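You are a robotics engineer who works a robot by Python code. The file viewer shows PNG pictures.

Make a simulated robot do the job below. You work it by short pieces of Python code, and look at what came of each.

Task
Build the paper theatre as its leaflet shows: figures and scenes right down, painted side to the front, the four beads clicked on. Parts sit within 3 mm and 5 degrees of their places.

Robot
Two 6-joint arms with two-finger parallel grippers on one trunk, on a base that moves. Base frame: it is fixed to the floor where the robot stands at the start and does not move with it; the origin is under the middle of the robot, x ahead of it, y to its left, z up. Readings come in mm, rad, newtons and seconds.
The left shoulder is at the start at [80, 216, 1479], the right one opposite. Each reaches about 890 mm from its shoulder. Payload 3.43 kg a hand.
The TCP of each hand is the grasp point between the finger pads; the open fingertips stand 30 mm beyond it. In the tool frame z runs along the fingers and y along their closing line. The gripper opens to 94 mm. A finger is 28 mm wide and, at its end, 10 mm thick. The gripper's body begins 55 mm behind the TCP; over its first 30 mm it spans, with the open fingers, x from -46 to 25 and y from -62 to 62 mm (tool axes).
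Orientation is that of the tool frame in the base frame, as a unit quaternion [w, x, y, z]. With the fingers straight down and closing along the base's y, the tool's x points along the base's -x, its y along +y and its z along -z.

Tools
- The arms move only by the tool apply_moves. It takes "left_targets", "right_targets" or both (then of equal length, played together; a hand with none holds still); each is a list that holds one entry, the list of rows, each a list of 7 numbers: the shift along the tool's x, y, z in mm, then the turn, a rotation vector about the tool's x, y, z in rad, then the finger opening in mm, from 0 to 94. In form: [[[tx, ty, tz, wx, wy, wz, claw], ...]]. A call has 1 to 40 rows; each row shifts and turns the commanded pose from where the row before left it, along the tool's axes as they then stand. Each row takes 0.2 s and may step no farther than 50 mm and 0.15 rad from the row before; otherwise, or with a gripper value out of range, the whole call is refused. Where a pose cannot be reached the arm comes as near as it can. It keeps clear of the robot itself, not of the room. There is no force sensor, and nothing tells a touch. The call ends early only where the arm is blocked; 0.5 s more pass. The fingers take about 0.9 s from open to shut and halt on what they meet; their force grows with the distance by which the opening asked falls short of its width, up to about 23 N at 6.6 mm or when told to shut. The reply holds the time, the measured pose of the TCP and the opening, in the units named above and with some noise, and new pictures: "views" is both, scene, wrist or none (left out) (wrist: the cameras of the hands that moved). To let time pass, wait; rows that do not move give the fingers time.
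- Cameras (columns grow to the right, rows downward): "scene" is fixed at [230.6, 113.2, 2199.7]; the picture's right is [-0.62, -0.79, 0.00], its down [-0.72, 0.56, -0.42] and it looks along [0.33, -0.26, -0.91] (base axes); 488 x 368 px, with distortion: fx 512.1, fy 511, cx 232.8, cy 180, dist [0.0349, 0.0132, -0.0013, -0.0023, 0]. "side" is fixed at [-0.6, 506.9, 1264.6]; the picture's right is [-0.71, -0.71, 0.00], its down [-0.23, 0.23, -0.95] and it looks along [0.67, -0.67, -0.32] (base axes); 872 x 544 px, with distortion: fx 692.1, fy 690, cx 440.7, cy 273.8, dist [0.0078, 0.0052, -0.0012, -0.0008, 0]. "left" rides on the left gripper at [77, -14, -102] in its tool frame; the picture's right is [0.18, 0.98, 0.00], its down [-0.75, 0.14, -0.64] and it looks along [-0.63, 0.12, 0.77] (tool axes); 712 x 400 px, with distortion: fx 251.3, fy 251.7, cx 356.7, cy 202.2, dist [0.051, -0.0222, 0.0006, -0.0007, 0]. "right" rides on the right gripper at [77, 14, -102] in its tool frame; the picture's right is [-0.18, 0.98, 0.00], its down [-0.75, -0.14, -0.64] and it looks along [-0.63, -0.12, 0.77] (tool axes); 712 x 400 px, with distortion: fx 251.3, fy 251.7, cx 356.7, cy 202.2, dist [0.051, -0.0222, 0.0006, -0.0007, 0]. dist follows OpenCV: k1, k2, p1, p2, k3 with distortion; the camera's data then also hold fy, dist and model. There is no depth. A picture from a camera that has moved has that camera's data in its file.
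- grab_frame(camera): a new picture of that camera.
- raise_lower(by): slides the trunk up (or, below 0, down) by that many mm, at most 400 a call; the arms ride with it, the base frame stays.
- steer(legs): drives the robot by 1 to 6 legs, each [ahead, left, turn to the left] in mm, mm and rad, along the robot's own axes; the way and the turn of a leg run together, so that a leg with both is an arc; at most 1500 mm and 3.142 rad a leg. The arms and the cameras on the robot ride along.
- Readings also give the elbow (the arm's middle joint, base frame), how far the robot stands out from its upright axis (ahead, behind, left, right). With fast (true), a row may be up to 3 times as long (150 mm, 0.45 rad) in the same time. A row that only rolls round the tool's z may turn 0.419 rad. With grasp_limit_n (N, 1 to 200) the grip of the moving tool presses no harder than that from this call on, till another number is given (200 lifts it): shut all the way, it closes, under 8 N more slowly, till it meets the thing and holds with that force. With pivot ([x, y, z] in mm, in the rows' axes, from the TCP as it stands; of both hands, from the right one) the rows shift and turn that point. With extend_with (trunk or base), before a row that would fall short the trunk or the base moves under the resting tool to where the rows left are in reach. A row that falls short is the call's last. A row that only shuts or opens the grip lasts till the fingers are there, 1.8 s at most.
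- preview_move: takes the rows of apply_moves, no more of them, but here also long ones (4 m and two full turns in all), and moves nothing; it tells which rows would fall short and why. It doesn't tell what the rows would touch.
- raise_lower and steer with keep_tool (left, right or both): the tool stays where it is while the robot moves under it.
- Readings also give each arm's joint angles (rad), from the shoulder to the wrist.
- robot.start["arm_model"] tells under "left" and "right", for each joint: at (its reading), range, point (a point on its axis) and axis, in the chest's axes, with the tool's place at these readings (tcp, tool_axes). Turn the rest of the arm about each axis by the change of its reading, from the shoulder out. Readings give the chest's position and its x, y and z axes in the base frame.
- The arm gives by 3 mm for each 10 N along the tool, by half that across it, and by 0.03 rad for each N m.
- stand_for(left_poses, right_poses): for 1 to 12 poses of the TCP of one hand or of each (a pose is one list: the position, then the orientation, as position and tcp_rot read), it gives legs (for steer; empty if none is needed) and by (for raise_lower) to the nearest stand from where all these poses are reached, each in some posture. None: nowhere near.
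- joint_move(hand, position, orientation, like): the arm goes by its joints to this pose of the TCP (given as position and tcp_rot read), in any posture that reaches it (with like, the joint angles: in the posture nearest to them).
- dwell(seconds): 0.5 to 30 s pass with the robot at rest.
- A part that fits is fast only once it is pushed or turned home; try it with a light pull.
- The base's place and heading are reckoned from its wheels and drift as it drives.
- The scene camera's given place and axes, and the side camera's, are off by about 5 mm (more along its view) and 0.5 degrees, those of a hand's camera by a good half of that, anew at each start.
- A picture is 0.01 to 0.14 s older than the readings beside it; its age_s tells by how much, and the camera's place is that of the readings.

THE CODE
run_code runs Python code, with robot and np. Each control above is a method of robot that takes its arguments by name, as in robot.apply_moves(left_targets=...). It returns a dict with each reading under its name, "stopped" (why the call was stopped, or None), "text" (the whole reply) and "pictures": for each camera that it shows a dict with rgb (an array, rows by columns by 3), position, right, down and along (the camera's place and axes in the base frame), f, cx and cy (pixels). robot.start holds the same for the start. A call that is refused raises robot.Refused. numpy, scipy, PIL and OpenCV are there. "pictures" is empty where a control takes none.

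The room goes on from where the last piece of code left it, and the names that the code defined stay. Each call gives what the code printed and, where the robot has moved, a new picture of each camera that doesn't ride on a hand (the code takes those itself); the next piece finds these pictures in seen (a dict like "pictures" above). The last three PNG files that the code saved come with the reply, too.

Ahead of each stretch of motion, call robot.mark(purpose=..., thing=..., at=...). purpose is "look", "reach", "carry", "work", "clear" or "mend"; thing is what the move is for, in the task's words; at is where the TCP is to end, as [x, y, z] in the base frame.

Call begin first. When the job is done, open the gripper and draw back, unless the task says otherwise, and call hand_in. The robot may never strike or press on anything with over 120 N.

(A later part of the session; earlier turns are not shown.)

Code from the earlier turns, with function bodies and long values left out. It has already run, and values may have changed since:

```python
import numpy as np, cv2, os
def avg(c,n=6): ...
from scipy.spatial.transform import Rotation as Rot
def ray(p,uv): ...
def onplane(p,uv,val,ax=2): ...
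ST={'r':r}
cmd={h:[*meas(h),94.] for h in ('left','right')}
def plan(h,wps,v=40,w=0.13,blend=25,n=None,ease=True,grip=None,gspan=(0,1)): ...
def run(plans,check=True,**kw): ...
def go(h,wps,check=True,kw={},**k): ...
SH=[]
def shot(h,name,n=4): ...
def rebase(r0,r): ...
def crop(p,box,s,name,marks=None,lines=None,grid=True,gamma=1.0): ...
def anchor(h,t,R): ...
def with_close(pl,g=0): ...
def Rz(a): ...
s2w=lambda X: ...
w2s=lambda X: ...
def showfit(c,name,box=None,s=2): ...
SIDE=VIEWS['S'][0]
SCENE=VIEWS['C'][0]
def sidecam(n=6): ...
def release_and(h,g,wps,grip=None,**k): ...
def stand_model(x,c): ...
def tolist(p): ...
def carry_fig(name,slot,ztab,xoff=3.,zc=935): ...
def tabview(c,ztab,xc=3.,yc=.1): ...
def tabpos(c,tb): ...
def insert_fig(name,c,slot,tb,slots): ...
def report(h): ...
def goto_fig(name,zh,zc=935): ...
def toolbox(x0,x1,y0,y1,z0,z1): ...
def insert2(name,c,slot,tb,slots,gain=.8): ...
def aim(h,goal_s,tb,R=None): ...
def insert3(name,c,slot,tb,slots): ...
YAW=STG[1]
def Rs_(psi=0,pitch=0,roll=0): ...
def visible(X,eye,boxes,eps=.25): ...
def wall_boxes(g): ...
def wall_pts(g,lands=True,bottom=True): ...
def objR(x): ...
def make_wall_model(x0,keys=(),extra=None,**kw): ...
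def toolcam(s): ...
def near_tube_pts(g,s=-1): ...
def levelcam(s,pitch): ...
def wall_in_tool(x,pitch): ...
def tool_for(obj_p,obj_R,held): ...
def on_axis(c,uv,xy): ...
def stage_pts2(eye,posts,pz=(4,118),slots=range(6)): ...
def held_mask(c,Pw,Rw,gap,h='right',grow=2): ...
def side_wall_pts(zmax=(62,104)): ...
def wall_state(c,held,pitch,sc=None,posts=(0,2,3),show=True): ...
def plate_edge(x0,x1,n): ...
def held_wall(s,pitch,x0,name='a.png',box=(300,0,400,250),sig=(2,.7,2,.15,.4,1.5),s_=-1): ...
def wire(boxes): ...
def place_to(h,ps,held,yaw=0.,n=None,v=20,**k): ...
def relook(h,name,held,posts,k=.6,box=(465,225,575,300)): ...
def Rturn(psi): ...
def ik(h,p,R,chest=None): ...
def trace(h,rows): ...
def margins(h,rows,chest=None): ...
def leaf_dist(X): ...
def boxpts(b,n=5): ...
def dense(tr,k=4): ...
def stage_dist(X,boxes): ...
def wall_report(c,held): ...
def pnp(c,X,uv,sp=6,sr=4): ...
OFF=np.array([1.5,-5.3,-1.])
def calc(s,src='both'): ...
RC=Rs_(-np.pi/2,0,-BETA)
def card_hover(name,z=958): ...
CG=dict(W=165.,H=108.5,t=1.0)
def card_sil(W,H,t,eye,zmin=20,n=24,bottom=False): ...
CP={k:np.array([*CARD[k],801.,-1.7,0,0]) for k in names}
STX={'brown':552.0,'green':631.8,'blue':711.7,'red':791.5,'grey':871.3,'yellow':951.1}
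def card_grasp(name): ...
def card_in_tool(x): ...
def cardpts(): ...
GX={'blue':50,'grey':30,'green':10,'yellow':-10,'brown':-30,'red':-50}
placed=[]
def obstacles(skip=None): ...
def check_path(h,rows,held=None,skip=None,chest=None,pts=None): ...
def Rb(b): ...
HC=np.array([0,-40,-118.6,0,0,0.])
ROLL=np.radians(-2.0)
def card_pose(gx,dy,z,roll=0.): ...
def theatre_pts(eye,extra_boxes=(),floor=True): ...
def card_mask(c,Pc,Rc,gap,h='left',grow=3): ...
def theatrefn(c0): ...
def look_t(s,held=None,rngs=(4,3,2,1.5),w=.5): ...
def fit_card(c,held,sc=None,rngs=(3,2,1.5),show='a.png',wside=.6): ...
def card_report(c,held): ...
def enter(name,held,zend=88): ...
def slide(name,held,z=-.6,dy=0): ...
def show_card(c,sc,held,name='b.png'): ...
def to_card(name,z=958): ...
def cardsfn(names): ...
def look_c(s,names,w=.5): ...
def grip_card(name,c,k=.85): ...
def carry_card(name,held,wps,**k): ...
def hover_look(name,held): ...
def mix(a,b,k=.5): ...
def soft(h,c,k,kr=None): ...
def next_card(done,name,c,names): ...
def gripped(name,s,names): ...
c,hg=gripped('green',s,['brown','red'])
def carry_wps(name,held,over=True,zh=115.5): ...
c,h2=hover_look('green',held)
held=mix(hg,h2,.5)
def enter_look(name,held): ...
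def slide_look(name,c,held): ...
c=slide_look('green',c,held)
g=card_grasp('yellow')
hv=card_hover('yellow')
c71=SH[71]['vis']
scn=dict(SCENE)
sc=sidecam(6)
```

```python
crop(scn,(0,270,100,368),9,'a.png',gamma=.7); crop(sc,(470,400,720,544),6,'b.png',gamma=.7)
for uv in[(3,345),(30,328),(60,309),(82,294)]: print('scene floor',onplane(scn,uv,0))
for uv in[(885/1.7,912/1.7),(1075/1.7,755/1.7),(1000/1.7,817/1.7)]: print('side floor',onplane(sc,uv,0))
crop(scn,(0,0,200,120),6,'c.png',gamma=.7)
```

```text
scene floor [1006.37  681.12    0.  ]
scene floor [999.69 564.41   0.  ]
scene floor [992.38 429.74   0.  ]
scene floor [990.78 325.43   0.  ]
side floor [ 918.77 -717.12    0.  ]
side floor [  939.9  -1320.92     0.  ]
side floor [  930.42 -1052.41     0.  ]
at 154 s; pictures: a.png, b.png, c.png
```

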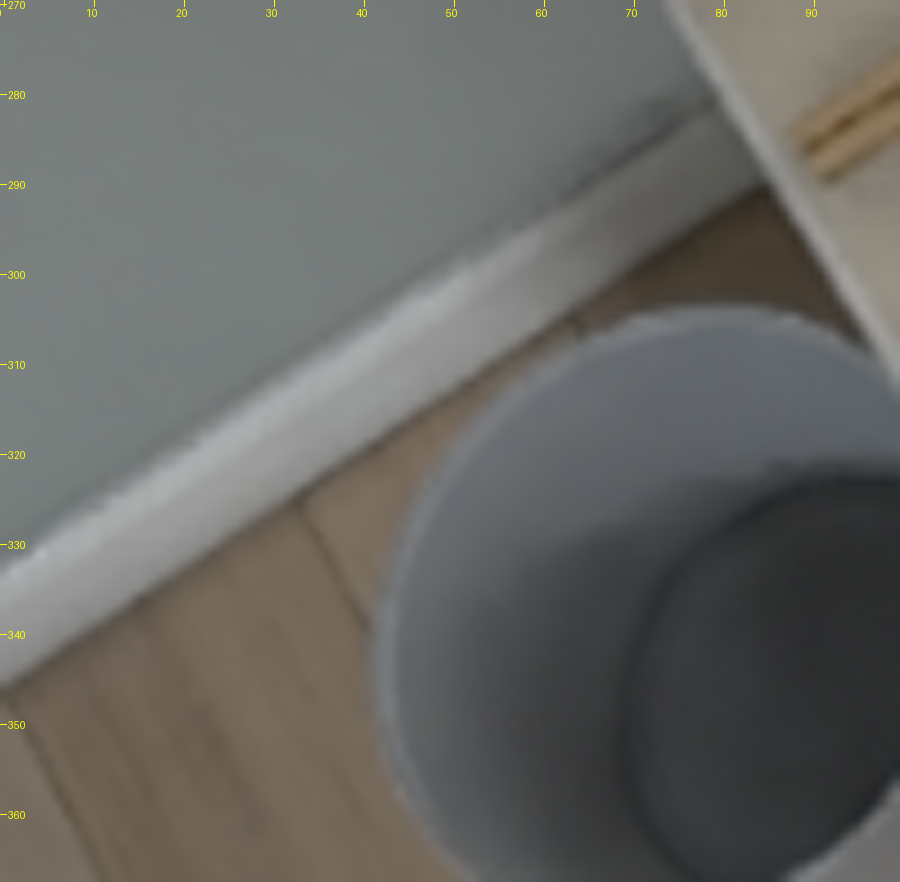

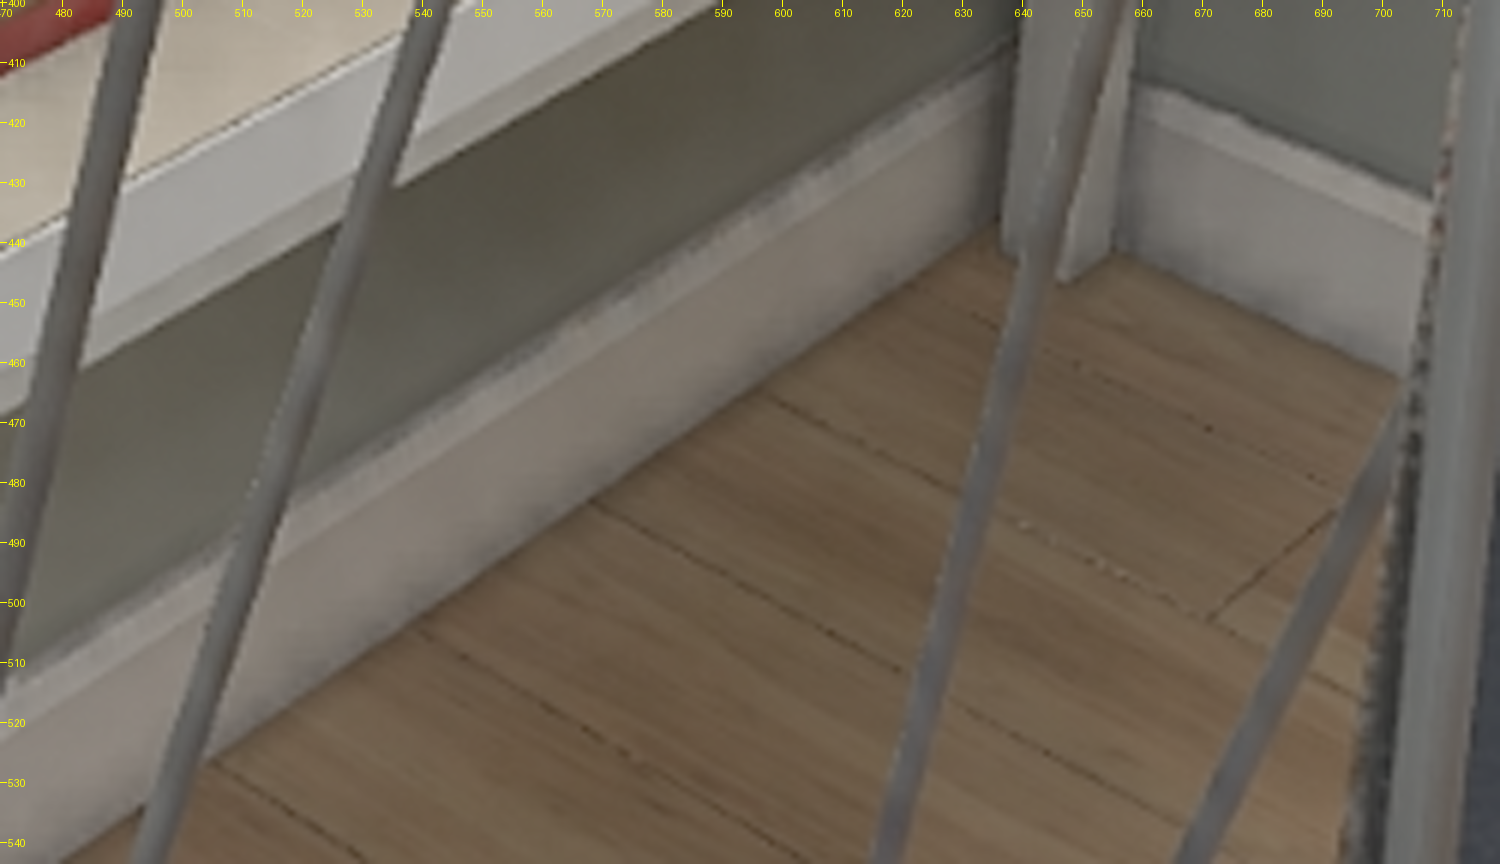

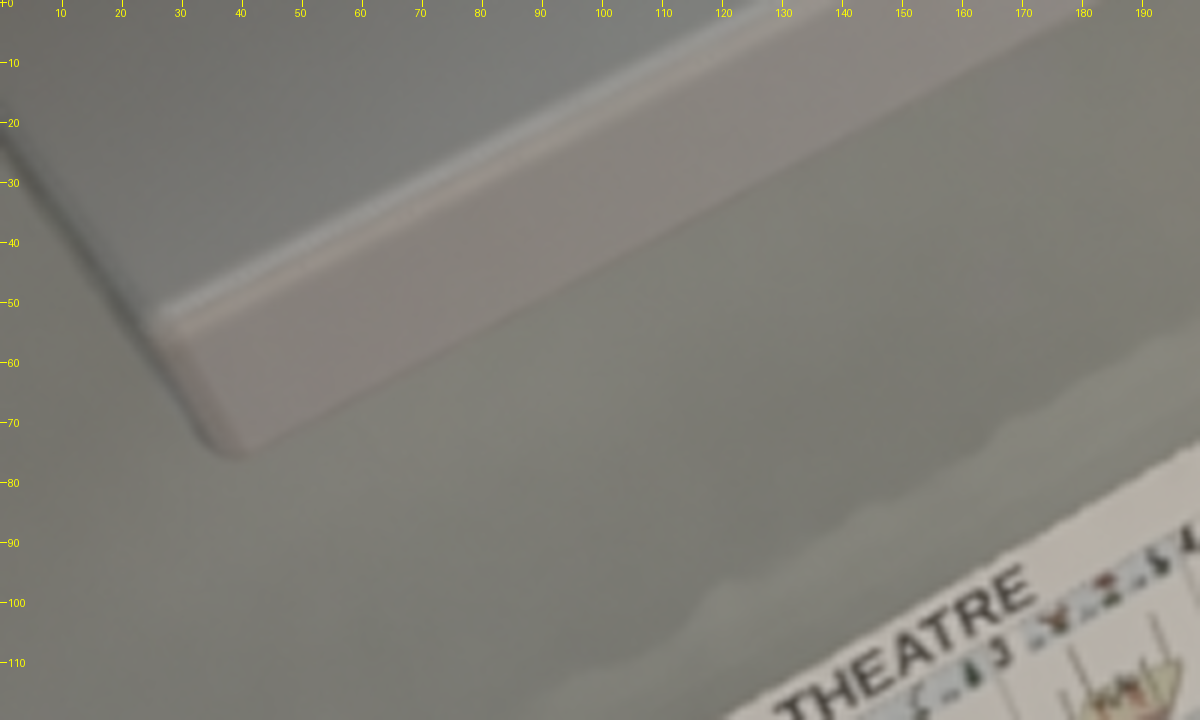

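```python
u0=lambda X:w2s(X)[0]
print('yellow stand in stage x',u0([951.1,127.9,800]),'table back edge',[u0(onplane(c71,uv,800.7)) for uv in[(519,56),(516,60),(498,97)]])
for uv in[(1,345.5),(33.5,325),(63,304.7),(84,290.5)]: X=onplane(scn,uv,0); print('scene floor',X,u0(X))
for uv in[(504.5,526),(538,503.3),(568,482.5),(596.5,464.5),(634,437.5)]: X=onplane(sc,uv,0); print('side floor',X,u0(X))
def onstage_x(c,uv,xs):
    d=ray(c,uv)@Rz(YAW); p=w2s(c['position']); return p+d*(xs-p[0])/d[0]
xs=u0(onplane(sc,(568,482.5),0))
for uv in[(520,490.5),(560,464),(600,438.5),(630,419)]: print('top front',onstage_x(sc,uv,xs)+[0,0,822])
crop(sc,(500,430,600,520),12,'b.png',gamma=.6)
print(SCENE['position'],SIDE['position'],robot.start['pictures']['side']['position'])
```

```text
yellow stand in stage x 328.48353097001683 table back edge [np.float64(377.98229347774964), np.float64(377.4294530726331), np.float64(380.7208408867252)]
scene floor [1009.54  688.27    0.  ] 371.74832997381714
scene floor [1001.67  547.46    0.  ] 367.68576458979885
scene floor [1000.42  411.04    0.  ] 370.1273172920182
scene floor [998.55 311.14   0.  ] 370.9567845619268
side floor [ 975.67 -718.56    0.  ] 375.9393640543615
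side floor [ 970.87 -860.34    0.  ] 374.97427986662547
side floor [  967.52 -1001.52    -0.  ] 375.4490232248682
side floor [  958.84 -1140.43     0.  ] 370.5292045792868
side floor [  956.63 -1359.86     0.  ] 374.25635666276787
top front [ 375.45 -592.13   85.29]
top front [ 375.45 -769.47   86.82]
top front [ 375.45 -970.24   84.81]
top front [  375.45 -1138.65    84.64]
[ 230.43  101.07 2198.41] [   3.13  502.01 1262.48] [  -0.6  506.9 1264.6]
at 154 s; pictures: b.png
```

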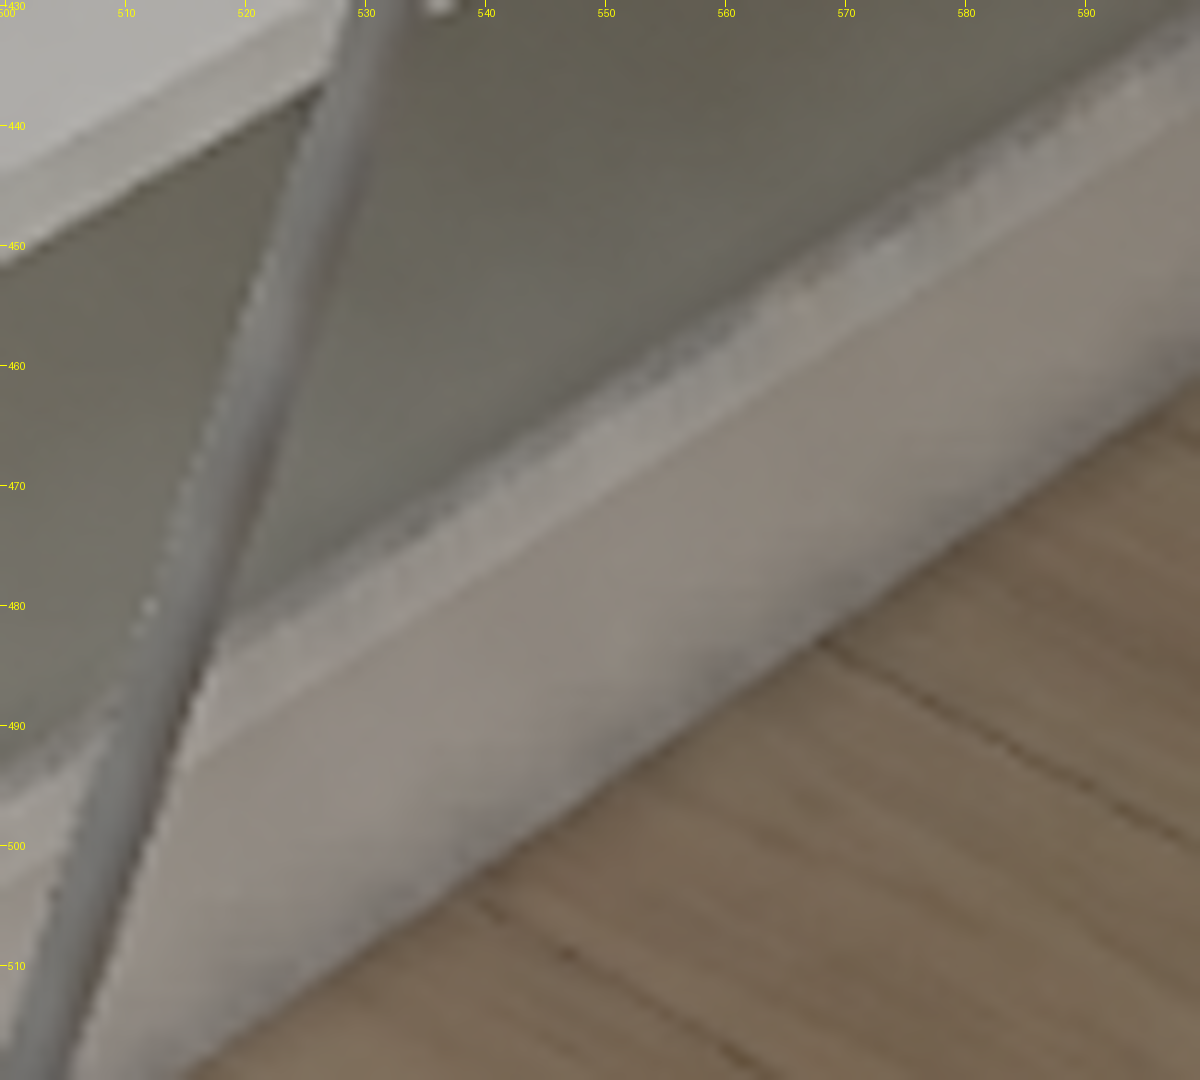

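```python
for uv in[(40,76),(170,6)]: print('frame low edge',onstage_x(scn,uv,380)+[0,0,822],onstage_x(scn,uv,360)+[0,0,822])
RY=Rz(YAW)@Rot.from_rotvec([0,-np.radians(6),0]).as_matrix()@Rz(-YAW)@RC; print(RY[:,2]@Rz(YAW))
# the card's top band, leaning 1 deg to the robot, is to lie in the middle of the pads (20 mm beyond the TCP)
mid=np.array([STX['yellow'],CP['yellow'][1],800.7])+Rz(YAW)@[-1.6,40-1.7,CG['H']-9]
gY=mid-20*RY[:,2]; print(gY,w2s(gY))
hY=gY-RY[:,2]*42+Rz(YAW)@[-3,0,0]; print(hY)
for dz in(-110,-120,-130):
    print(dz,[(round(o['d']),round(o['q6'],2)) for o in [ik('left',p-OFF,RY,[224,50,1479+dz]) for p in(gY,hY)]])
body=np.array([[x,y,z] for x in(-25,25) for y in(-50,50) for z in(-55,-100)])
print('body max stage x',w2s(body@RY.T+gY)[:,0].max(),'wrist',w2s(gY-205*RY[:,2]))
soft('left',c,.6,.5); DZ=120
p,R=cmd['left'][:2]; wps=[(p+[0,0,56],R),(np.array([680,30,1005]),RC),(hY+[0,0,DZ],RY)]
g=cmd['left'][2]; cmd['left'][2]=8; pl=plan('left',wps,grip=22,gspan=(.3,.6),blend=22); cmd['left'][2]=g
check_path('left',pl[0]); print(robot.preview_move(left_targets=[pl[0]])['text'])
```

```text
frame low edge [ 380.    210.46 1291.05] [ 360.    211.89 1314.58]
frame low edge [ 380.   -118.59 1292.54] [ 360.   -108.63 1316.03]
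[ 0.1  -0.09 -0.99]
[948.5  168.   919.11] [324.8  351.91  97.11]
[941.23 171.86 960.73]
-110 [(673, np.float64(1.39)), (652, np.float64(1.58))]
-120 [(670, np.float64(1.43)), (649, np.float64(1.61))]
-130 [(666, np.float64(1.47)), (646, np.float64(1.64))]
body max stage x 369.02836994406834 wrist [303.45 369.78 300.22]
q6 [1.63 1.73 1.78 1.81 1.84 1.87 1.88 1.87 1.86 1.84 1.8  1.76 1.7  1.64 1.6 ]
d max 651.2472930651523
hand theatre 25 (row 0, end 358) scenes 86 leaflet 109
every row is in reach
at 154 s; pictures: scene, side
```

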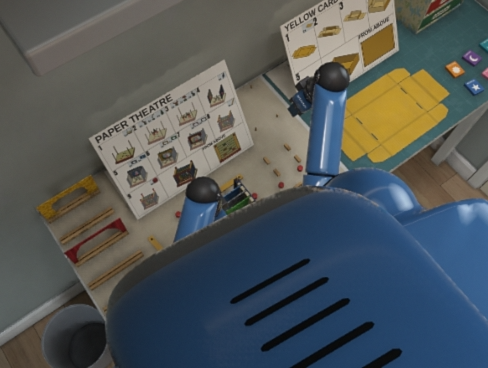

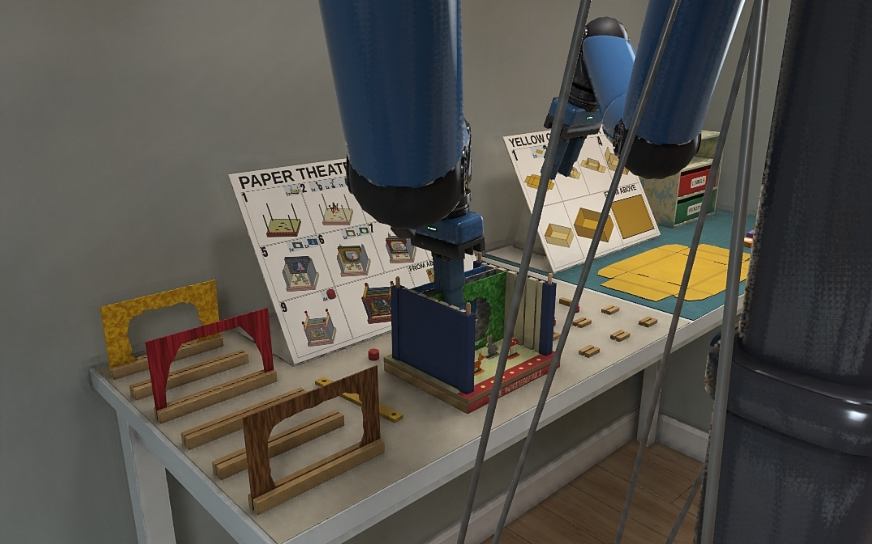

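```python
placed.append('green')
robot.mark(purpose='reach',thing='yellow scene',at=tolist(hY))
r0=release_and('left',8,wps,grip=22,gspan=(.3,.6),blend=22)
r=robot.raise_lower(by=-DZ); ST['r']=r; rebase(r0,r)
s=shot('left','yellow hover',n=4); c=look_c(s,['red','yellow']); showfit(c,'a.png',box=(56,0,656,350),s=2)
sc=sidecam(4); crop(sc,(0,120,400,440),3,'b.png',grid=False)
```

```text
left t 158.1 at [ 937.6  178.2 1077.8] off cmd [-3.63  6.34 -2.93] gap 21.8 q [-0.112, 0.859, 0.0, 0.862, 0.082, -1.611, -1.48] chest z 1477.5 stopped None
left t 160.1 at [936.7 177.3 958.5] off cmd [-4.53  5.44 -3.93] gap 21.8 q [-0.112, 0.859, 0.0, 0.862, 0.082, -1.611, -1.48] chest z 1359.2 stopped None
right t 160.1 at [ 701.8 -484.8  943.9] off cmd [-2.44  3.77  0.47] gap 30.5 q [0.766, 0.332, 0.0, 1.7, 0.234, -1.765, -0.667] chest z 1359.2 stopped None
shot 82 yellow hover cam in tool [  77.77  -12.3  -100.3 ]
fit d [-0.84  0.1  -2.51  8.4   8.41  7.93] n 121 med err 0.18 inl 0.83
  TCP [939.3  173.14 956.16] minus cmd [-1.93  1.28 -6.26] [ 5.98 10.35 11.63] minus reading [ 1.55 -4.48 -1.55]
at 160 s; pictures: scene, side, a.png, b.png
```

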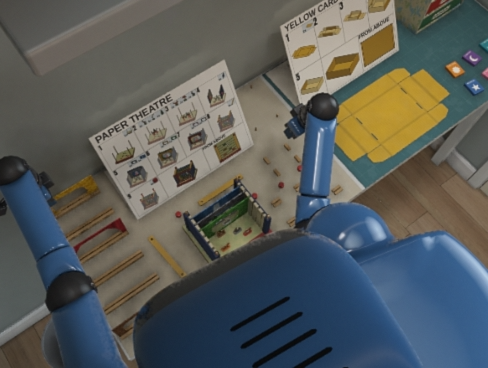

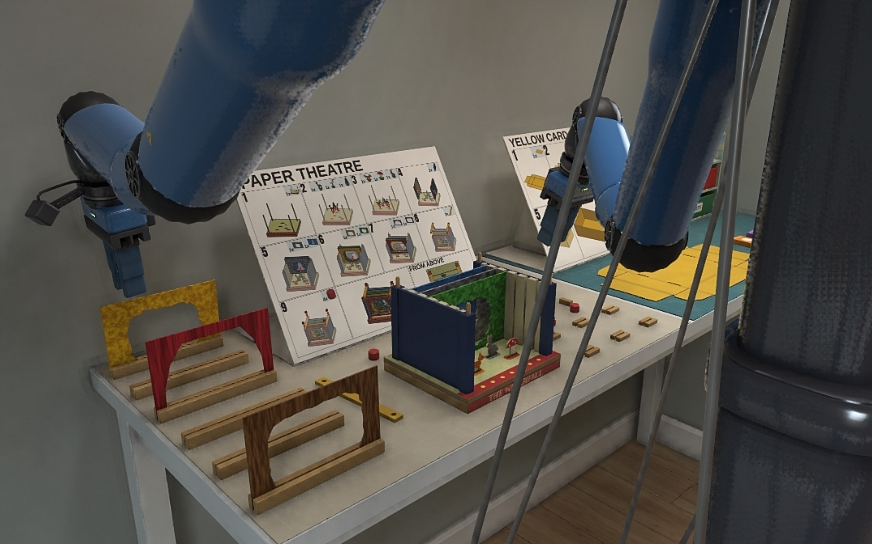

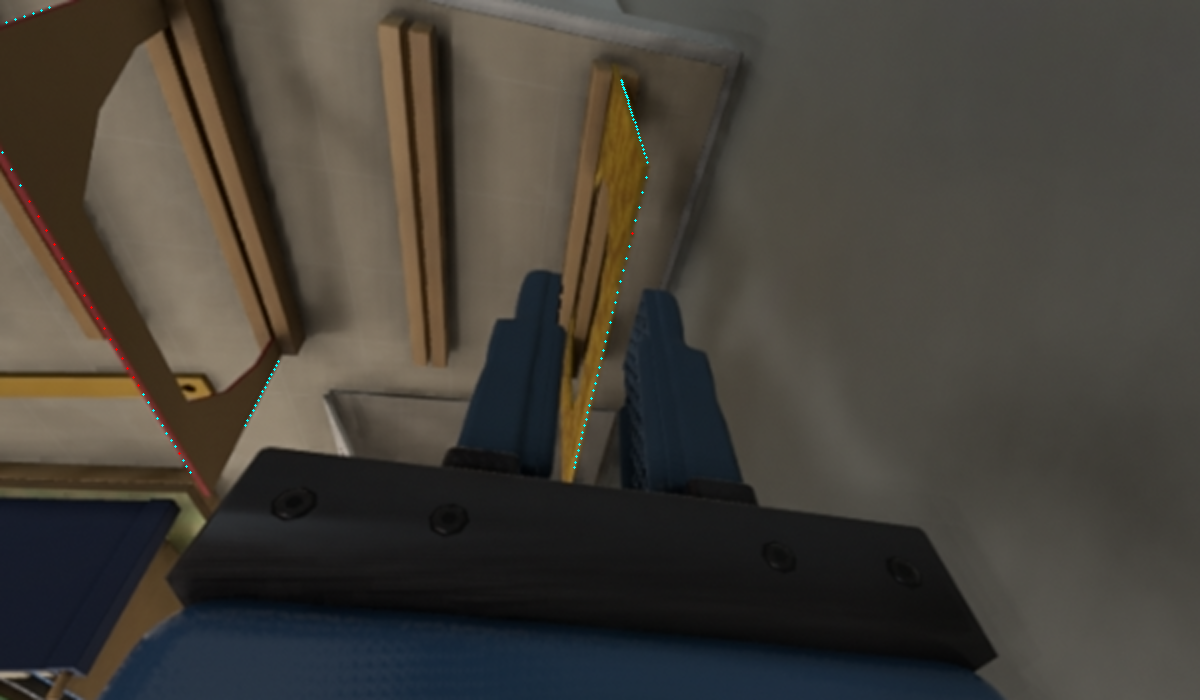

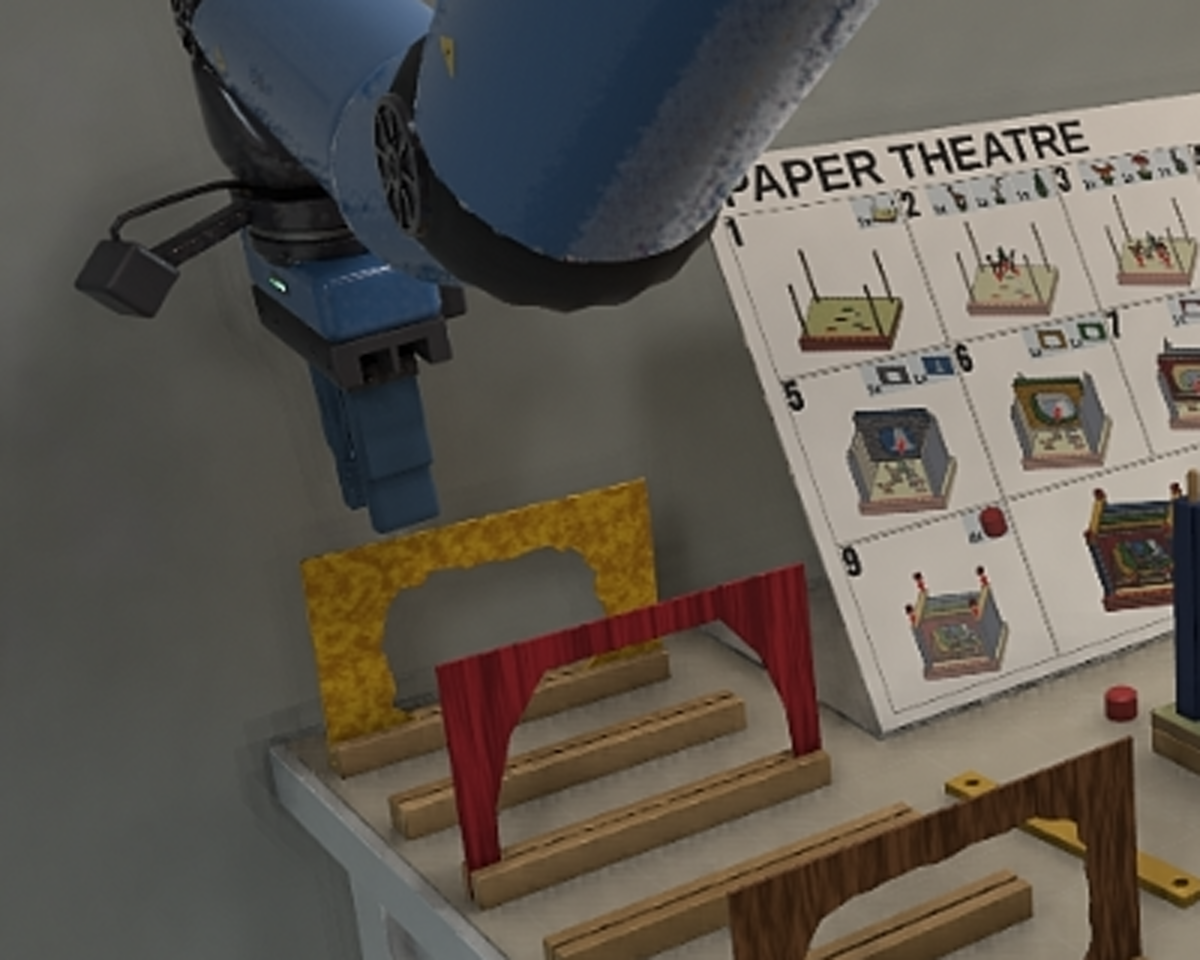

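```python
soft('left',c,.85,.8)
robot.mark(purpose='reach',thing='yellow scene',at=tolist(gY))
r=run({'left':with_close(plan('left',[(gY-RY[:,2]*24,RY),(gY,RY)],v=12,grip=14,gspan=(.6,1),blend=6))})
s=shot('left','yellow gripped',n=4); c=look_c(s,['red']); sc=sidecam(6)
crop(c,(156,0,556,300),3,'a.png',gamma=.7); crop(sc,(0,120,400,440),3,'b.png',grid=False)
sR=shot('right','beads',n=6); crop(sR,(0,0,712,400),2,'c.png',gamma=.8); scnL=dict(SCENE); scnL['rgb']=avg('scene',8)['rgb']; sideL=sc
```

```text
left t 162.4 at [946.1 171.5 918.4] off cmd [-2.4   3.5  -0.71] gap 1.8 q [-0.117, 0.923, 0.0, 0.614, 0.091, -1.436, -1.492] chest z 1358.2 stopped None
shot 83 yellow gripped cam in tool [  78.15  -13.36 -101.66]
fit d [ 0.03 -0.61 -0.39 -1.49  2.76 -6.96] n 37 med err 0.08 inl 0.84
  TCP [947.39 166.45 917.89] minus cmd [-1.11 -1.55 -1.22] [-7.15  9.18 -5.39] minus reading [ 0.94 -5.51 -0.4 ]
shot 84 beads cam in tool [  76.68   13.63 -102.38]
at 162 s; pictures: scene, side, a.png, b.png, c.png
```

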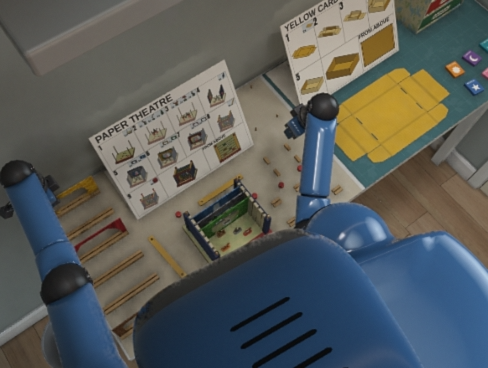

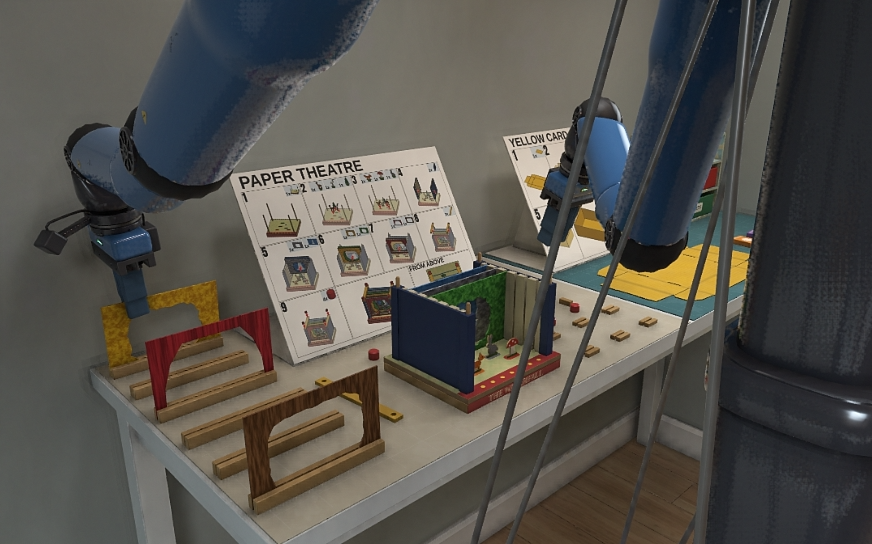

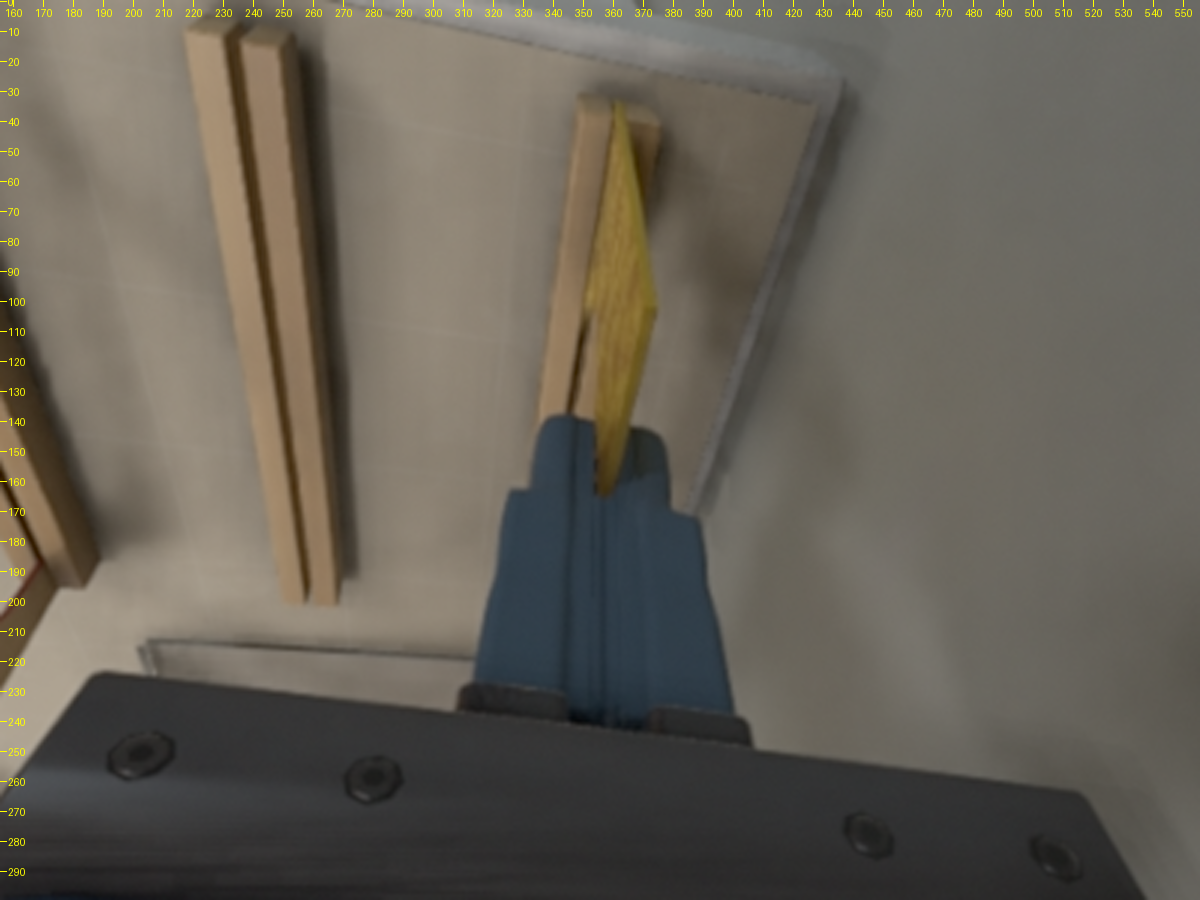

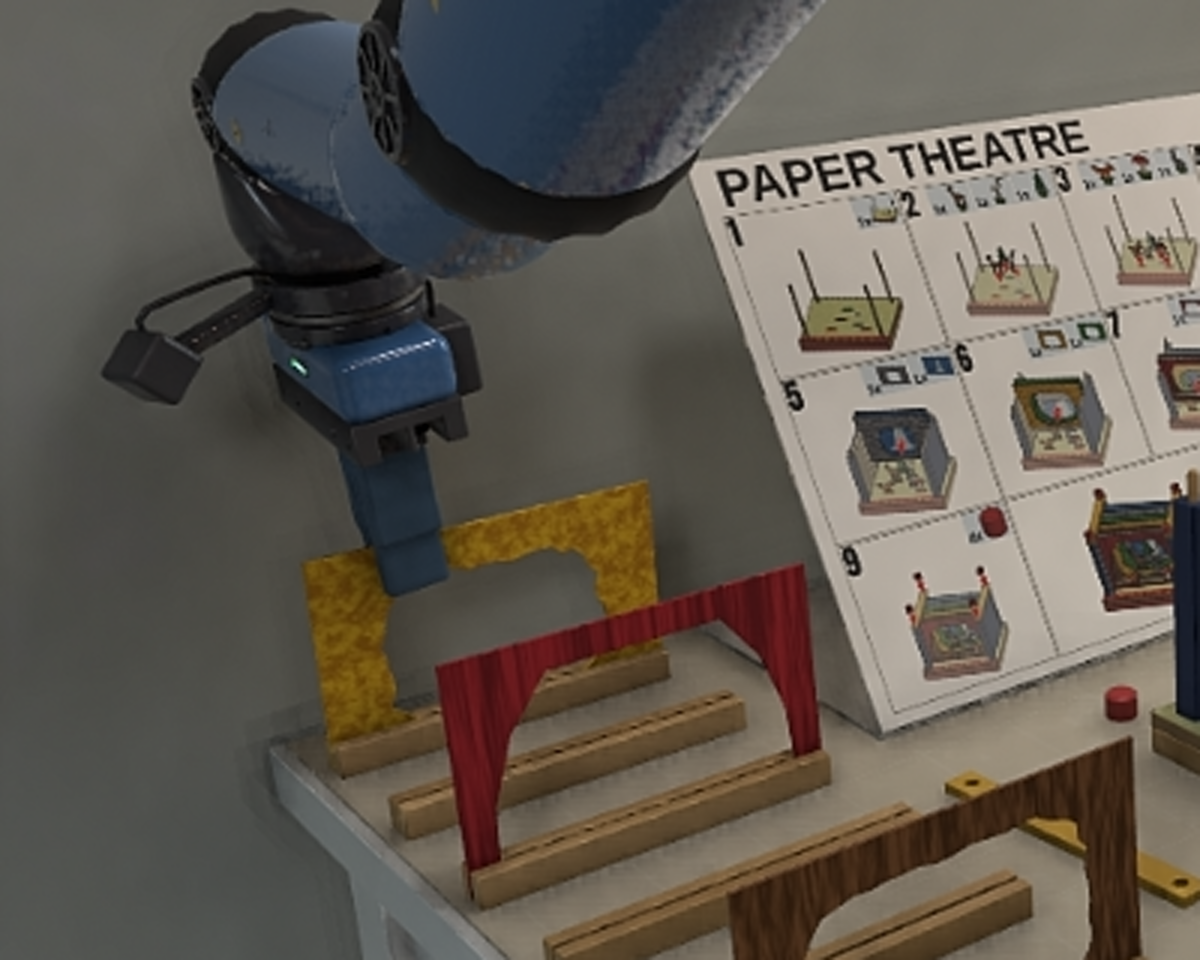

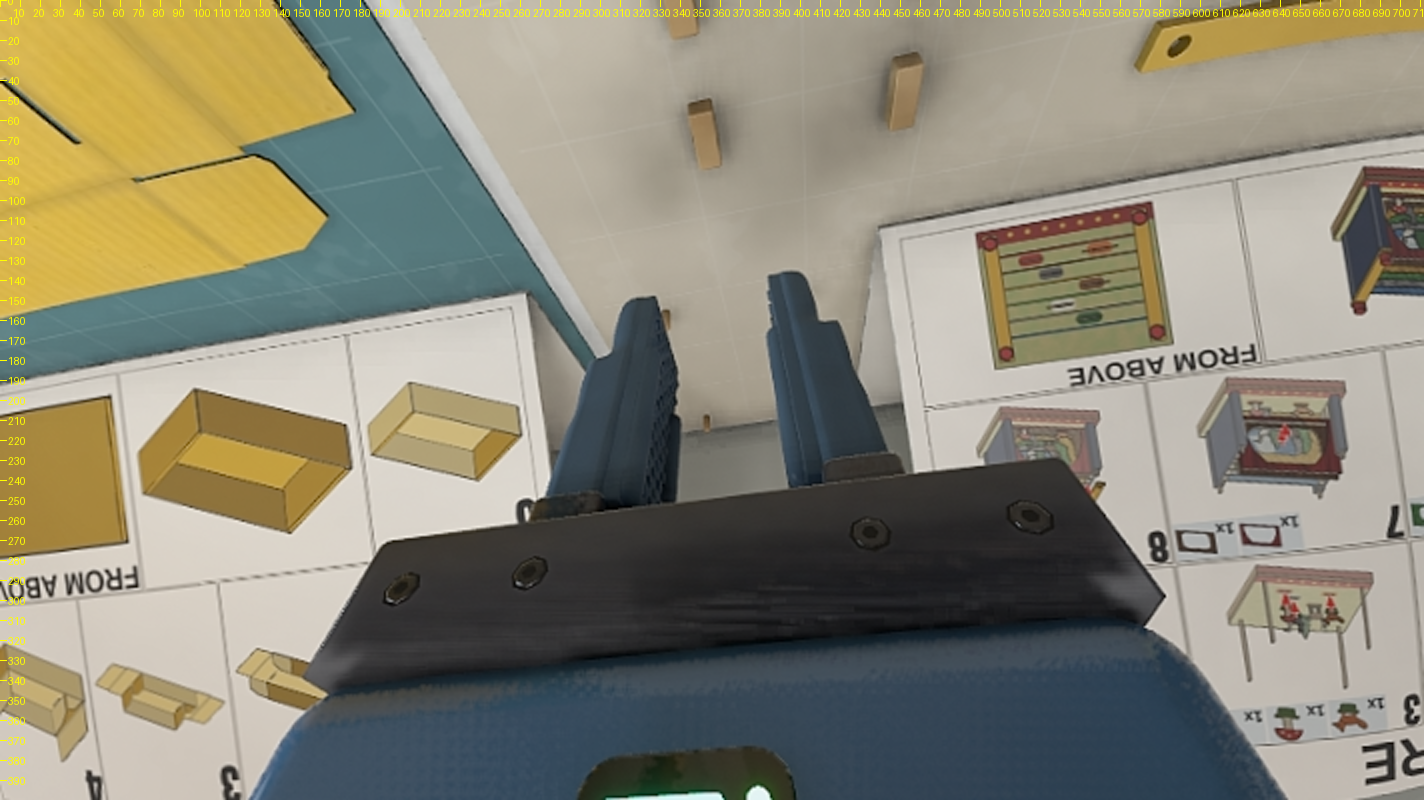

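```python
soft('left',c,.4,.4); cY=c
p=cmd['left'][0]
robot.mark(purpose='carry',thing='yellow scene',at=tolist(p+[0,0,142]))
r=go('left',[(p+Rz(YAW)@[-1,0,22],None)],v=12)
s=shot('left','yellow out',n=3); sc=sidecam(4); crop(s,(156,0,556,300),3,'a.png',gamma=.7); crop(sc,(40,220,300,440),4,'b.png',grid=False)
```

```text
left t 164.3 at [946.8 171.  939.8] off cmd [-0.26  3.6  -0.83] gap 1.3 q [-0.119, 0.89, 0.0, 0.747, 0.084, -1.518, -1.487] chest z 1358.3 stopped None
shot 85 yellow out cam in tool [  78.15  -14.64 -102.78]
at 164 s; pictures: scene, side, a.png, b.png
```

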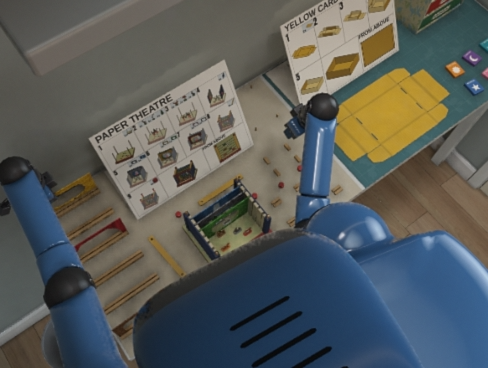

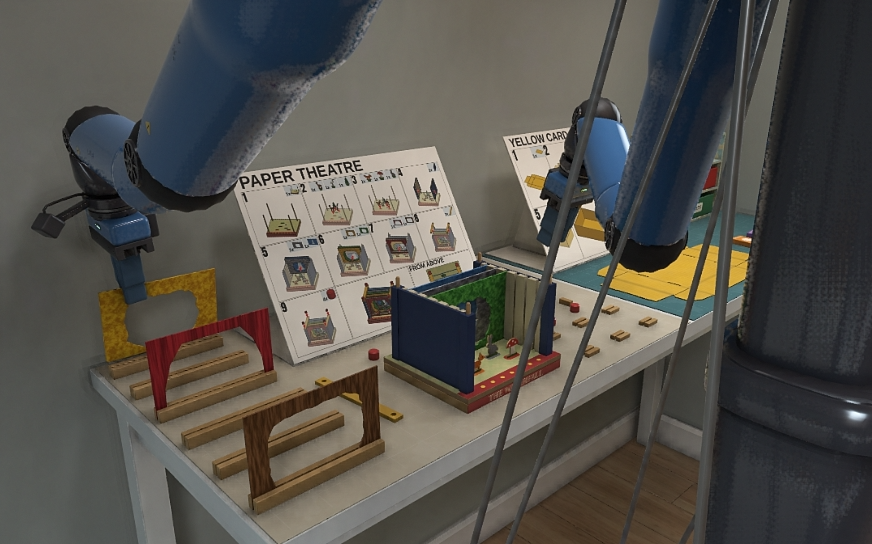

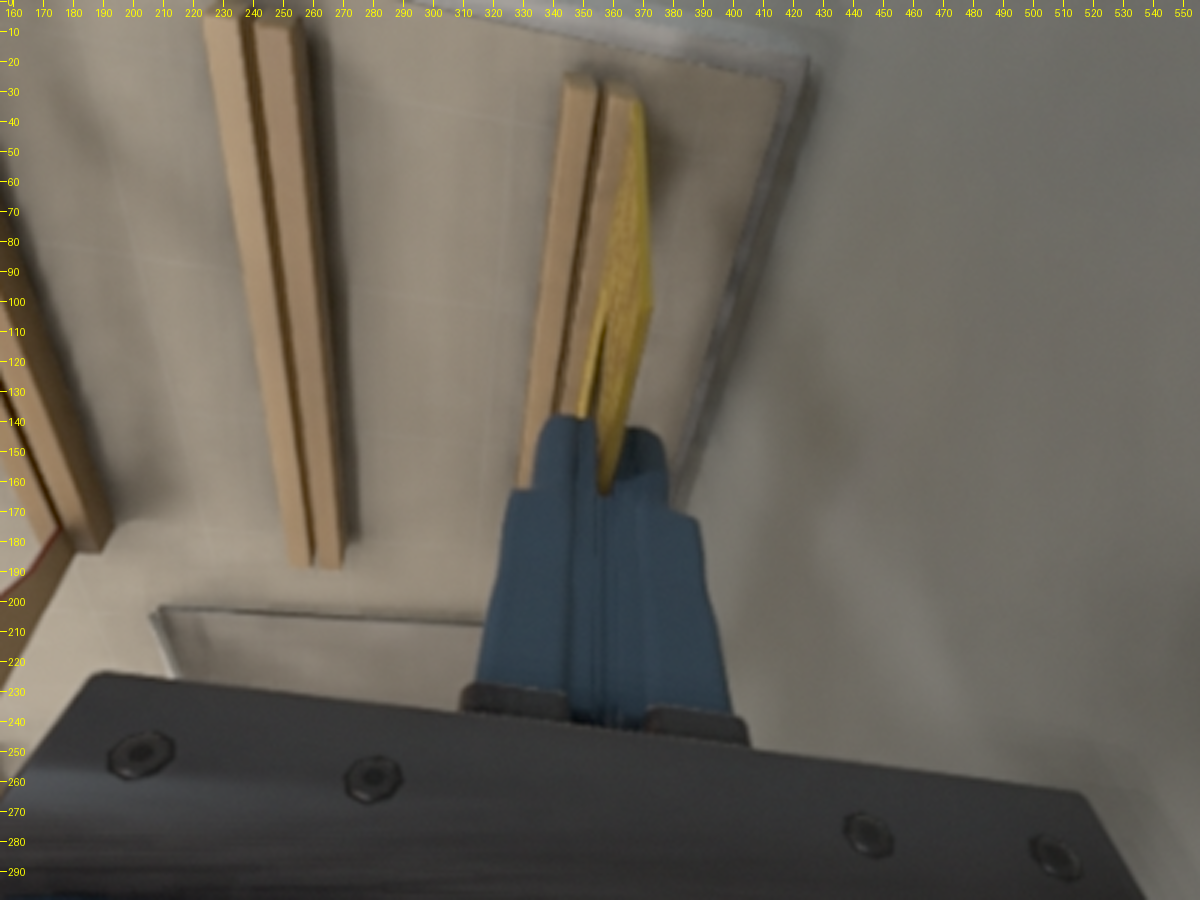

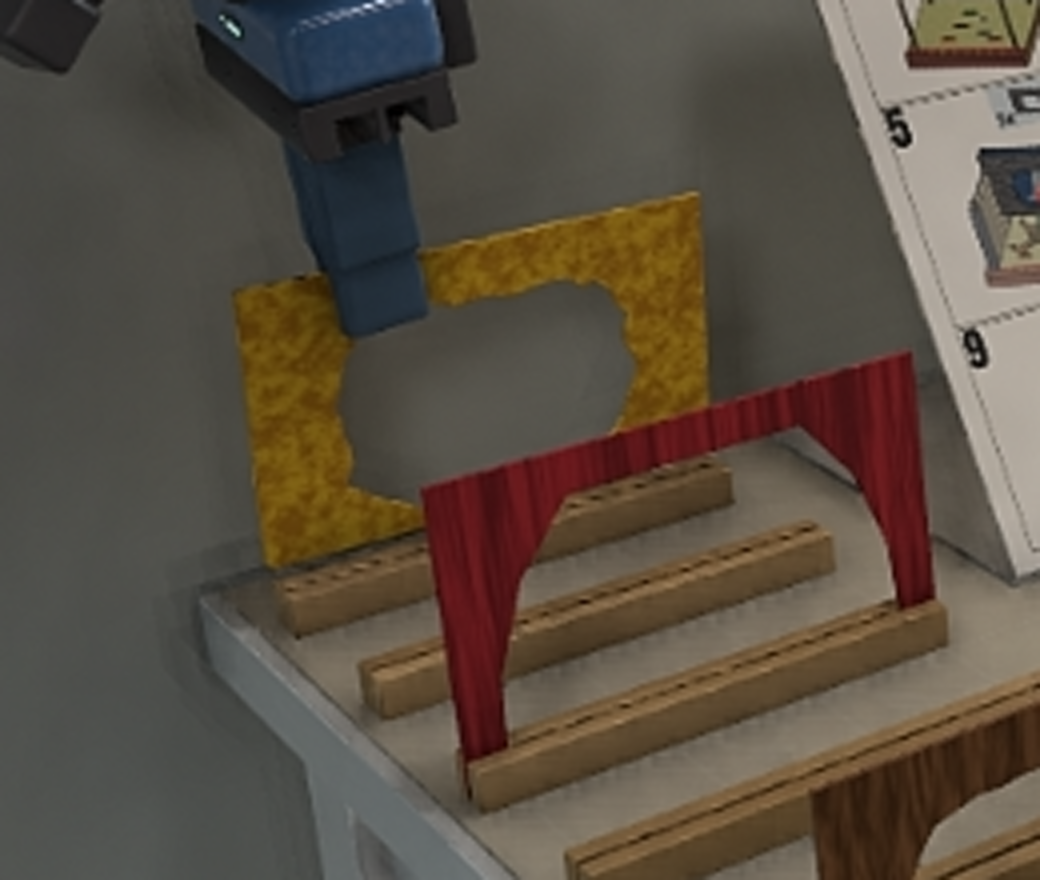

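```python
t,R=cY['tool']; Rn=card_in_tool(HC)[1]
# card top near corner as it stood, taken into the tool frame, then the card aligned with the pads
x=CP['yellow']; top=R.T@(x[:3]+objR(x)@[0,82.9,107.6]-t); top[1]=.3
hg=(top-Rn@[0,82.9,107.6],Rn); print(hg[0]); held=hg
for z in(1479,1500):
    for nm in('yellow','brown','red'):
        hv=tool_for(*card_pose(GX[nm],-1,115.5,ROLL),held); print(z,nm,round(ik('left',hv[0]-OFF,hv[1],[224,50,z])['q6'],2),round(ik('left',[hv[0][0]+4,55,1048],Rb(15),[224,50,z])['q6'],2))
r0=ST['r']; r=robot.raise_lower(by=136); ST['r']=r; rebase(r0,r)
p,R=cmd['left'][:2]; hv=tool_for(*card_pose(GX['yellow'],-1.,115.5,ROLL),held); xg=lambda y:s2w([GX['yellow'],y+175,0])[0]
wps=[(np.array([800,150,1062]),Rb(9)),(np.array([xg(60)+8,60,1054]),Rb(15)),(hv[0]+[0,8,14],Rb(12)),hv]
pl=plan('left',wps,v=40,blend=25); check_path('left',pl[0],held,'yellow'); print(robot.preview_move(left_targets=[pl[0]])['text'])
for p,R in trace('left',pl[0]): print(p, [w2s(p+R@(held[0]+held[1]@[0,s_*82.9,0])) for s_ in(1,-1)])
```

```text
[-28.06   0.3  119.66]
1479 yellow 1.92 1.97
1479 brown 1.93 1.97
1479 red 1.95 1.97
1500 yellow 1.86 1.91
1500 brown 1.87 1.9
1500 red 1.89 1.9
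left t 166.6 at [ 946.1  171.1 1075.8] off cmd [-0.86  3.7  -1.73] gap 1.3 q [-0.119, 0.89, 0.0, 0.745, 0.084, -1.518, -1.487] chest z 1495.2 stopped None
right t 166.6 at [ 701.9 -483.7 1077.9] off cmd [-2.24  4.87 -2.43] gap 30.5 q [0.766, 0.33, 0.0, 1.698, 0.232, -1.761, -0.667] chest z 1495.2 stopped None
q6 [1.6  1.72 1.81 1.89 1.93 1.95 1.97 1.97 1.95 1.94 1.92 1.91 1.89 1.87 1.86 1.86]
d max 647.9447897310324
held theatre 5 (row 15, end 5) scenes 32 leaflet 28
hand theatre 91 (row 15, end 91) scenes 119 leaflet 140
every row is in reach
[ 926.02  164.93 1075.31] [array([312.92, 391.27, 136.47]), array([312.55, 225.48, 138.54])]
[ 887.96  160.42 1071.29] [array([271.94, 383.7 , 131.49]), array([271.59, 217.98, 136.43])]
[ 849.89  155.91 1067.27] [array([230.92, 376.12, 126.62]), array([230.68, 210.51, 134.43])]
[ 811.98  150.84 1063.36] [array([190.06, 367.98, 121.98]), array([189.99, 202.52, 132.66])]
[ 776.21  138.19 1060.95] [array([153.68, 352.08, 118.88]), array([153.68, 186.86, 132.72])]
[ 741.72  121.07 1059.43] [array([119.66, 331.63, 116.69]), array([119.66, 166.72, 133.82])]
[ 707.22  103.95 1057.91] [array([ 85.64, 311.17, 114.55]), array([ 85.64, 146.63, 134.96])]
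[ 672.72   86.83 1056.38] [array([ 51.62, 290.7 , 112.46]), array([ 51.62, 126.6 , 136.14])]
[ 638.3    69.65 1054.88] [array([ 17.68, 270.16, 110.43]), array([ 17.68, 106.57, 137.37])]
[ 618.02   43.03 1055.5 ] [array([ -1.88, 242.2 , 110.89]), array([ -1.88,  78.78, 138.91])]
[ 614.65    5.11 1058.67] [array([ -4.22, 205.52, 114.33]), array([ -4.22,  41.81, 140.58])]
[ 611.85  -33.19 1061.92] [array([ -5.98, 168.48, 117.87]), array([ -5.98,   4.49, 142.35])]
[ 609.05  -71.5  1065.18] [array([ -7.74, 131.43, 121.42]), array([ -7.74, -32.81, 144.12])]
[ 606.16 -111.37 1068.12] [array([ -9.56,  92.81, 124.67]), array([ -9.56, -71.66, 145.6 ])]
[ 605.13 -129.24 1062.77] [array([-10.11,  80.69, 120.87]), array([-10.11, -84.6 , 133.91])]
[ 605.13 -133.25 1055.75] [array([-10. ,  81.9, 115.5]), array([-10.  , -83.8 , 121.29])]
at 167 s; pictures: scene, side
```

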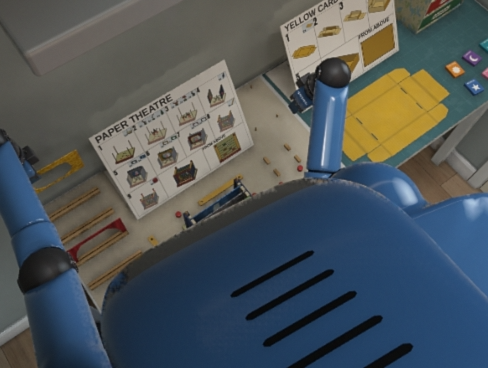

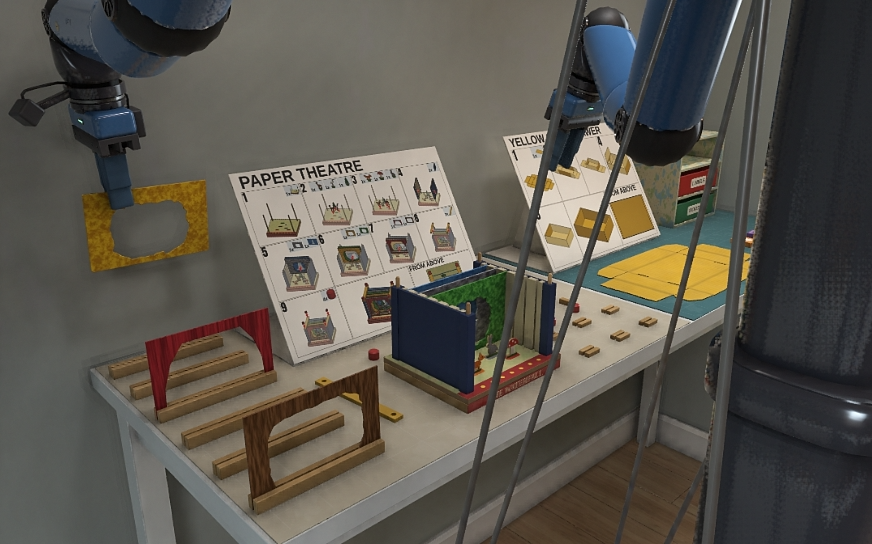

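```python
def precomp(wp,d,rv): return wp[0]+Rz(YAW)@np.array(d,float),Rot.from_rotvec(np.array(rv)/1000).as_matrix()@wp[1]
wps[-1]=precomp(hv,[3,0,0],[1,6,11]); wps[-2]=precomp(wps[-2],[3,0,0],[1,6,11])
carry_card('yellow',held,wps); anchor('left',*hv)
c,h2=hover_look('yellow',held); card_report(c,held)
```

```text
q6 [1.6  1.72 1.81 1.89 1.93 1.95 1.97 1.97 1.95 1.94 1.93 1.91 1.89 1.87 1.86 1.86]
d max 647.9479890391871
held theatre 5 (row 15, end 5) scenes 32 leaflet 28
hand theatre 92 (row 15, end 92) scenes 119 leaflet 140
left t 170.9 at [ 604.4 -129.1 1051.8] off cmd [-3.72  4.23 -3.95] gap 1.3 q [-0.887, 0.37, 0.0, 1.585, 0.082, -1.854, -0.675] chest z 1495.3 stopped None
shot 86 yellow over groove cam in tool [  79.01  -12.54 -102.15]
fit d [ 0.34  0.7  -2.45 -0.98 -3.09 -3.97] n 321 med err 0.10 inl 0.93
  TCP [ -9.38  41.99 228.92] minus cmd [ 0.92  0.51 -4.82] [-3.69 -5.83  2.77] minus reading [ 1.1  -4.65 -0.82]
  card fit [-0.26  2.11 -1.81 19.82  5.79  1.81] med 0.18
  corners [ -8.9   84.07 110.29] [ -8.16 -81.7  113.38] rot [-18.63   0.37   4.43]
  corners [ -8.49  81.99 110.54] [ -8.07 -83.69 116.91] rot [-38.59  -4.94   2.67]
at 171 s; pictures: scene, side, b.png, a.png
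```

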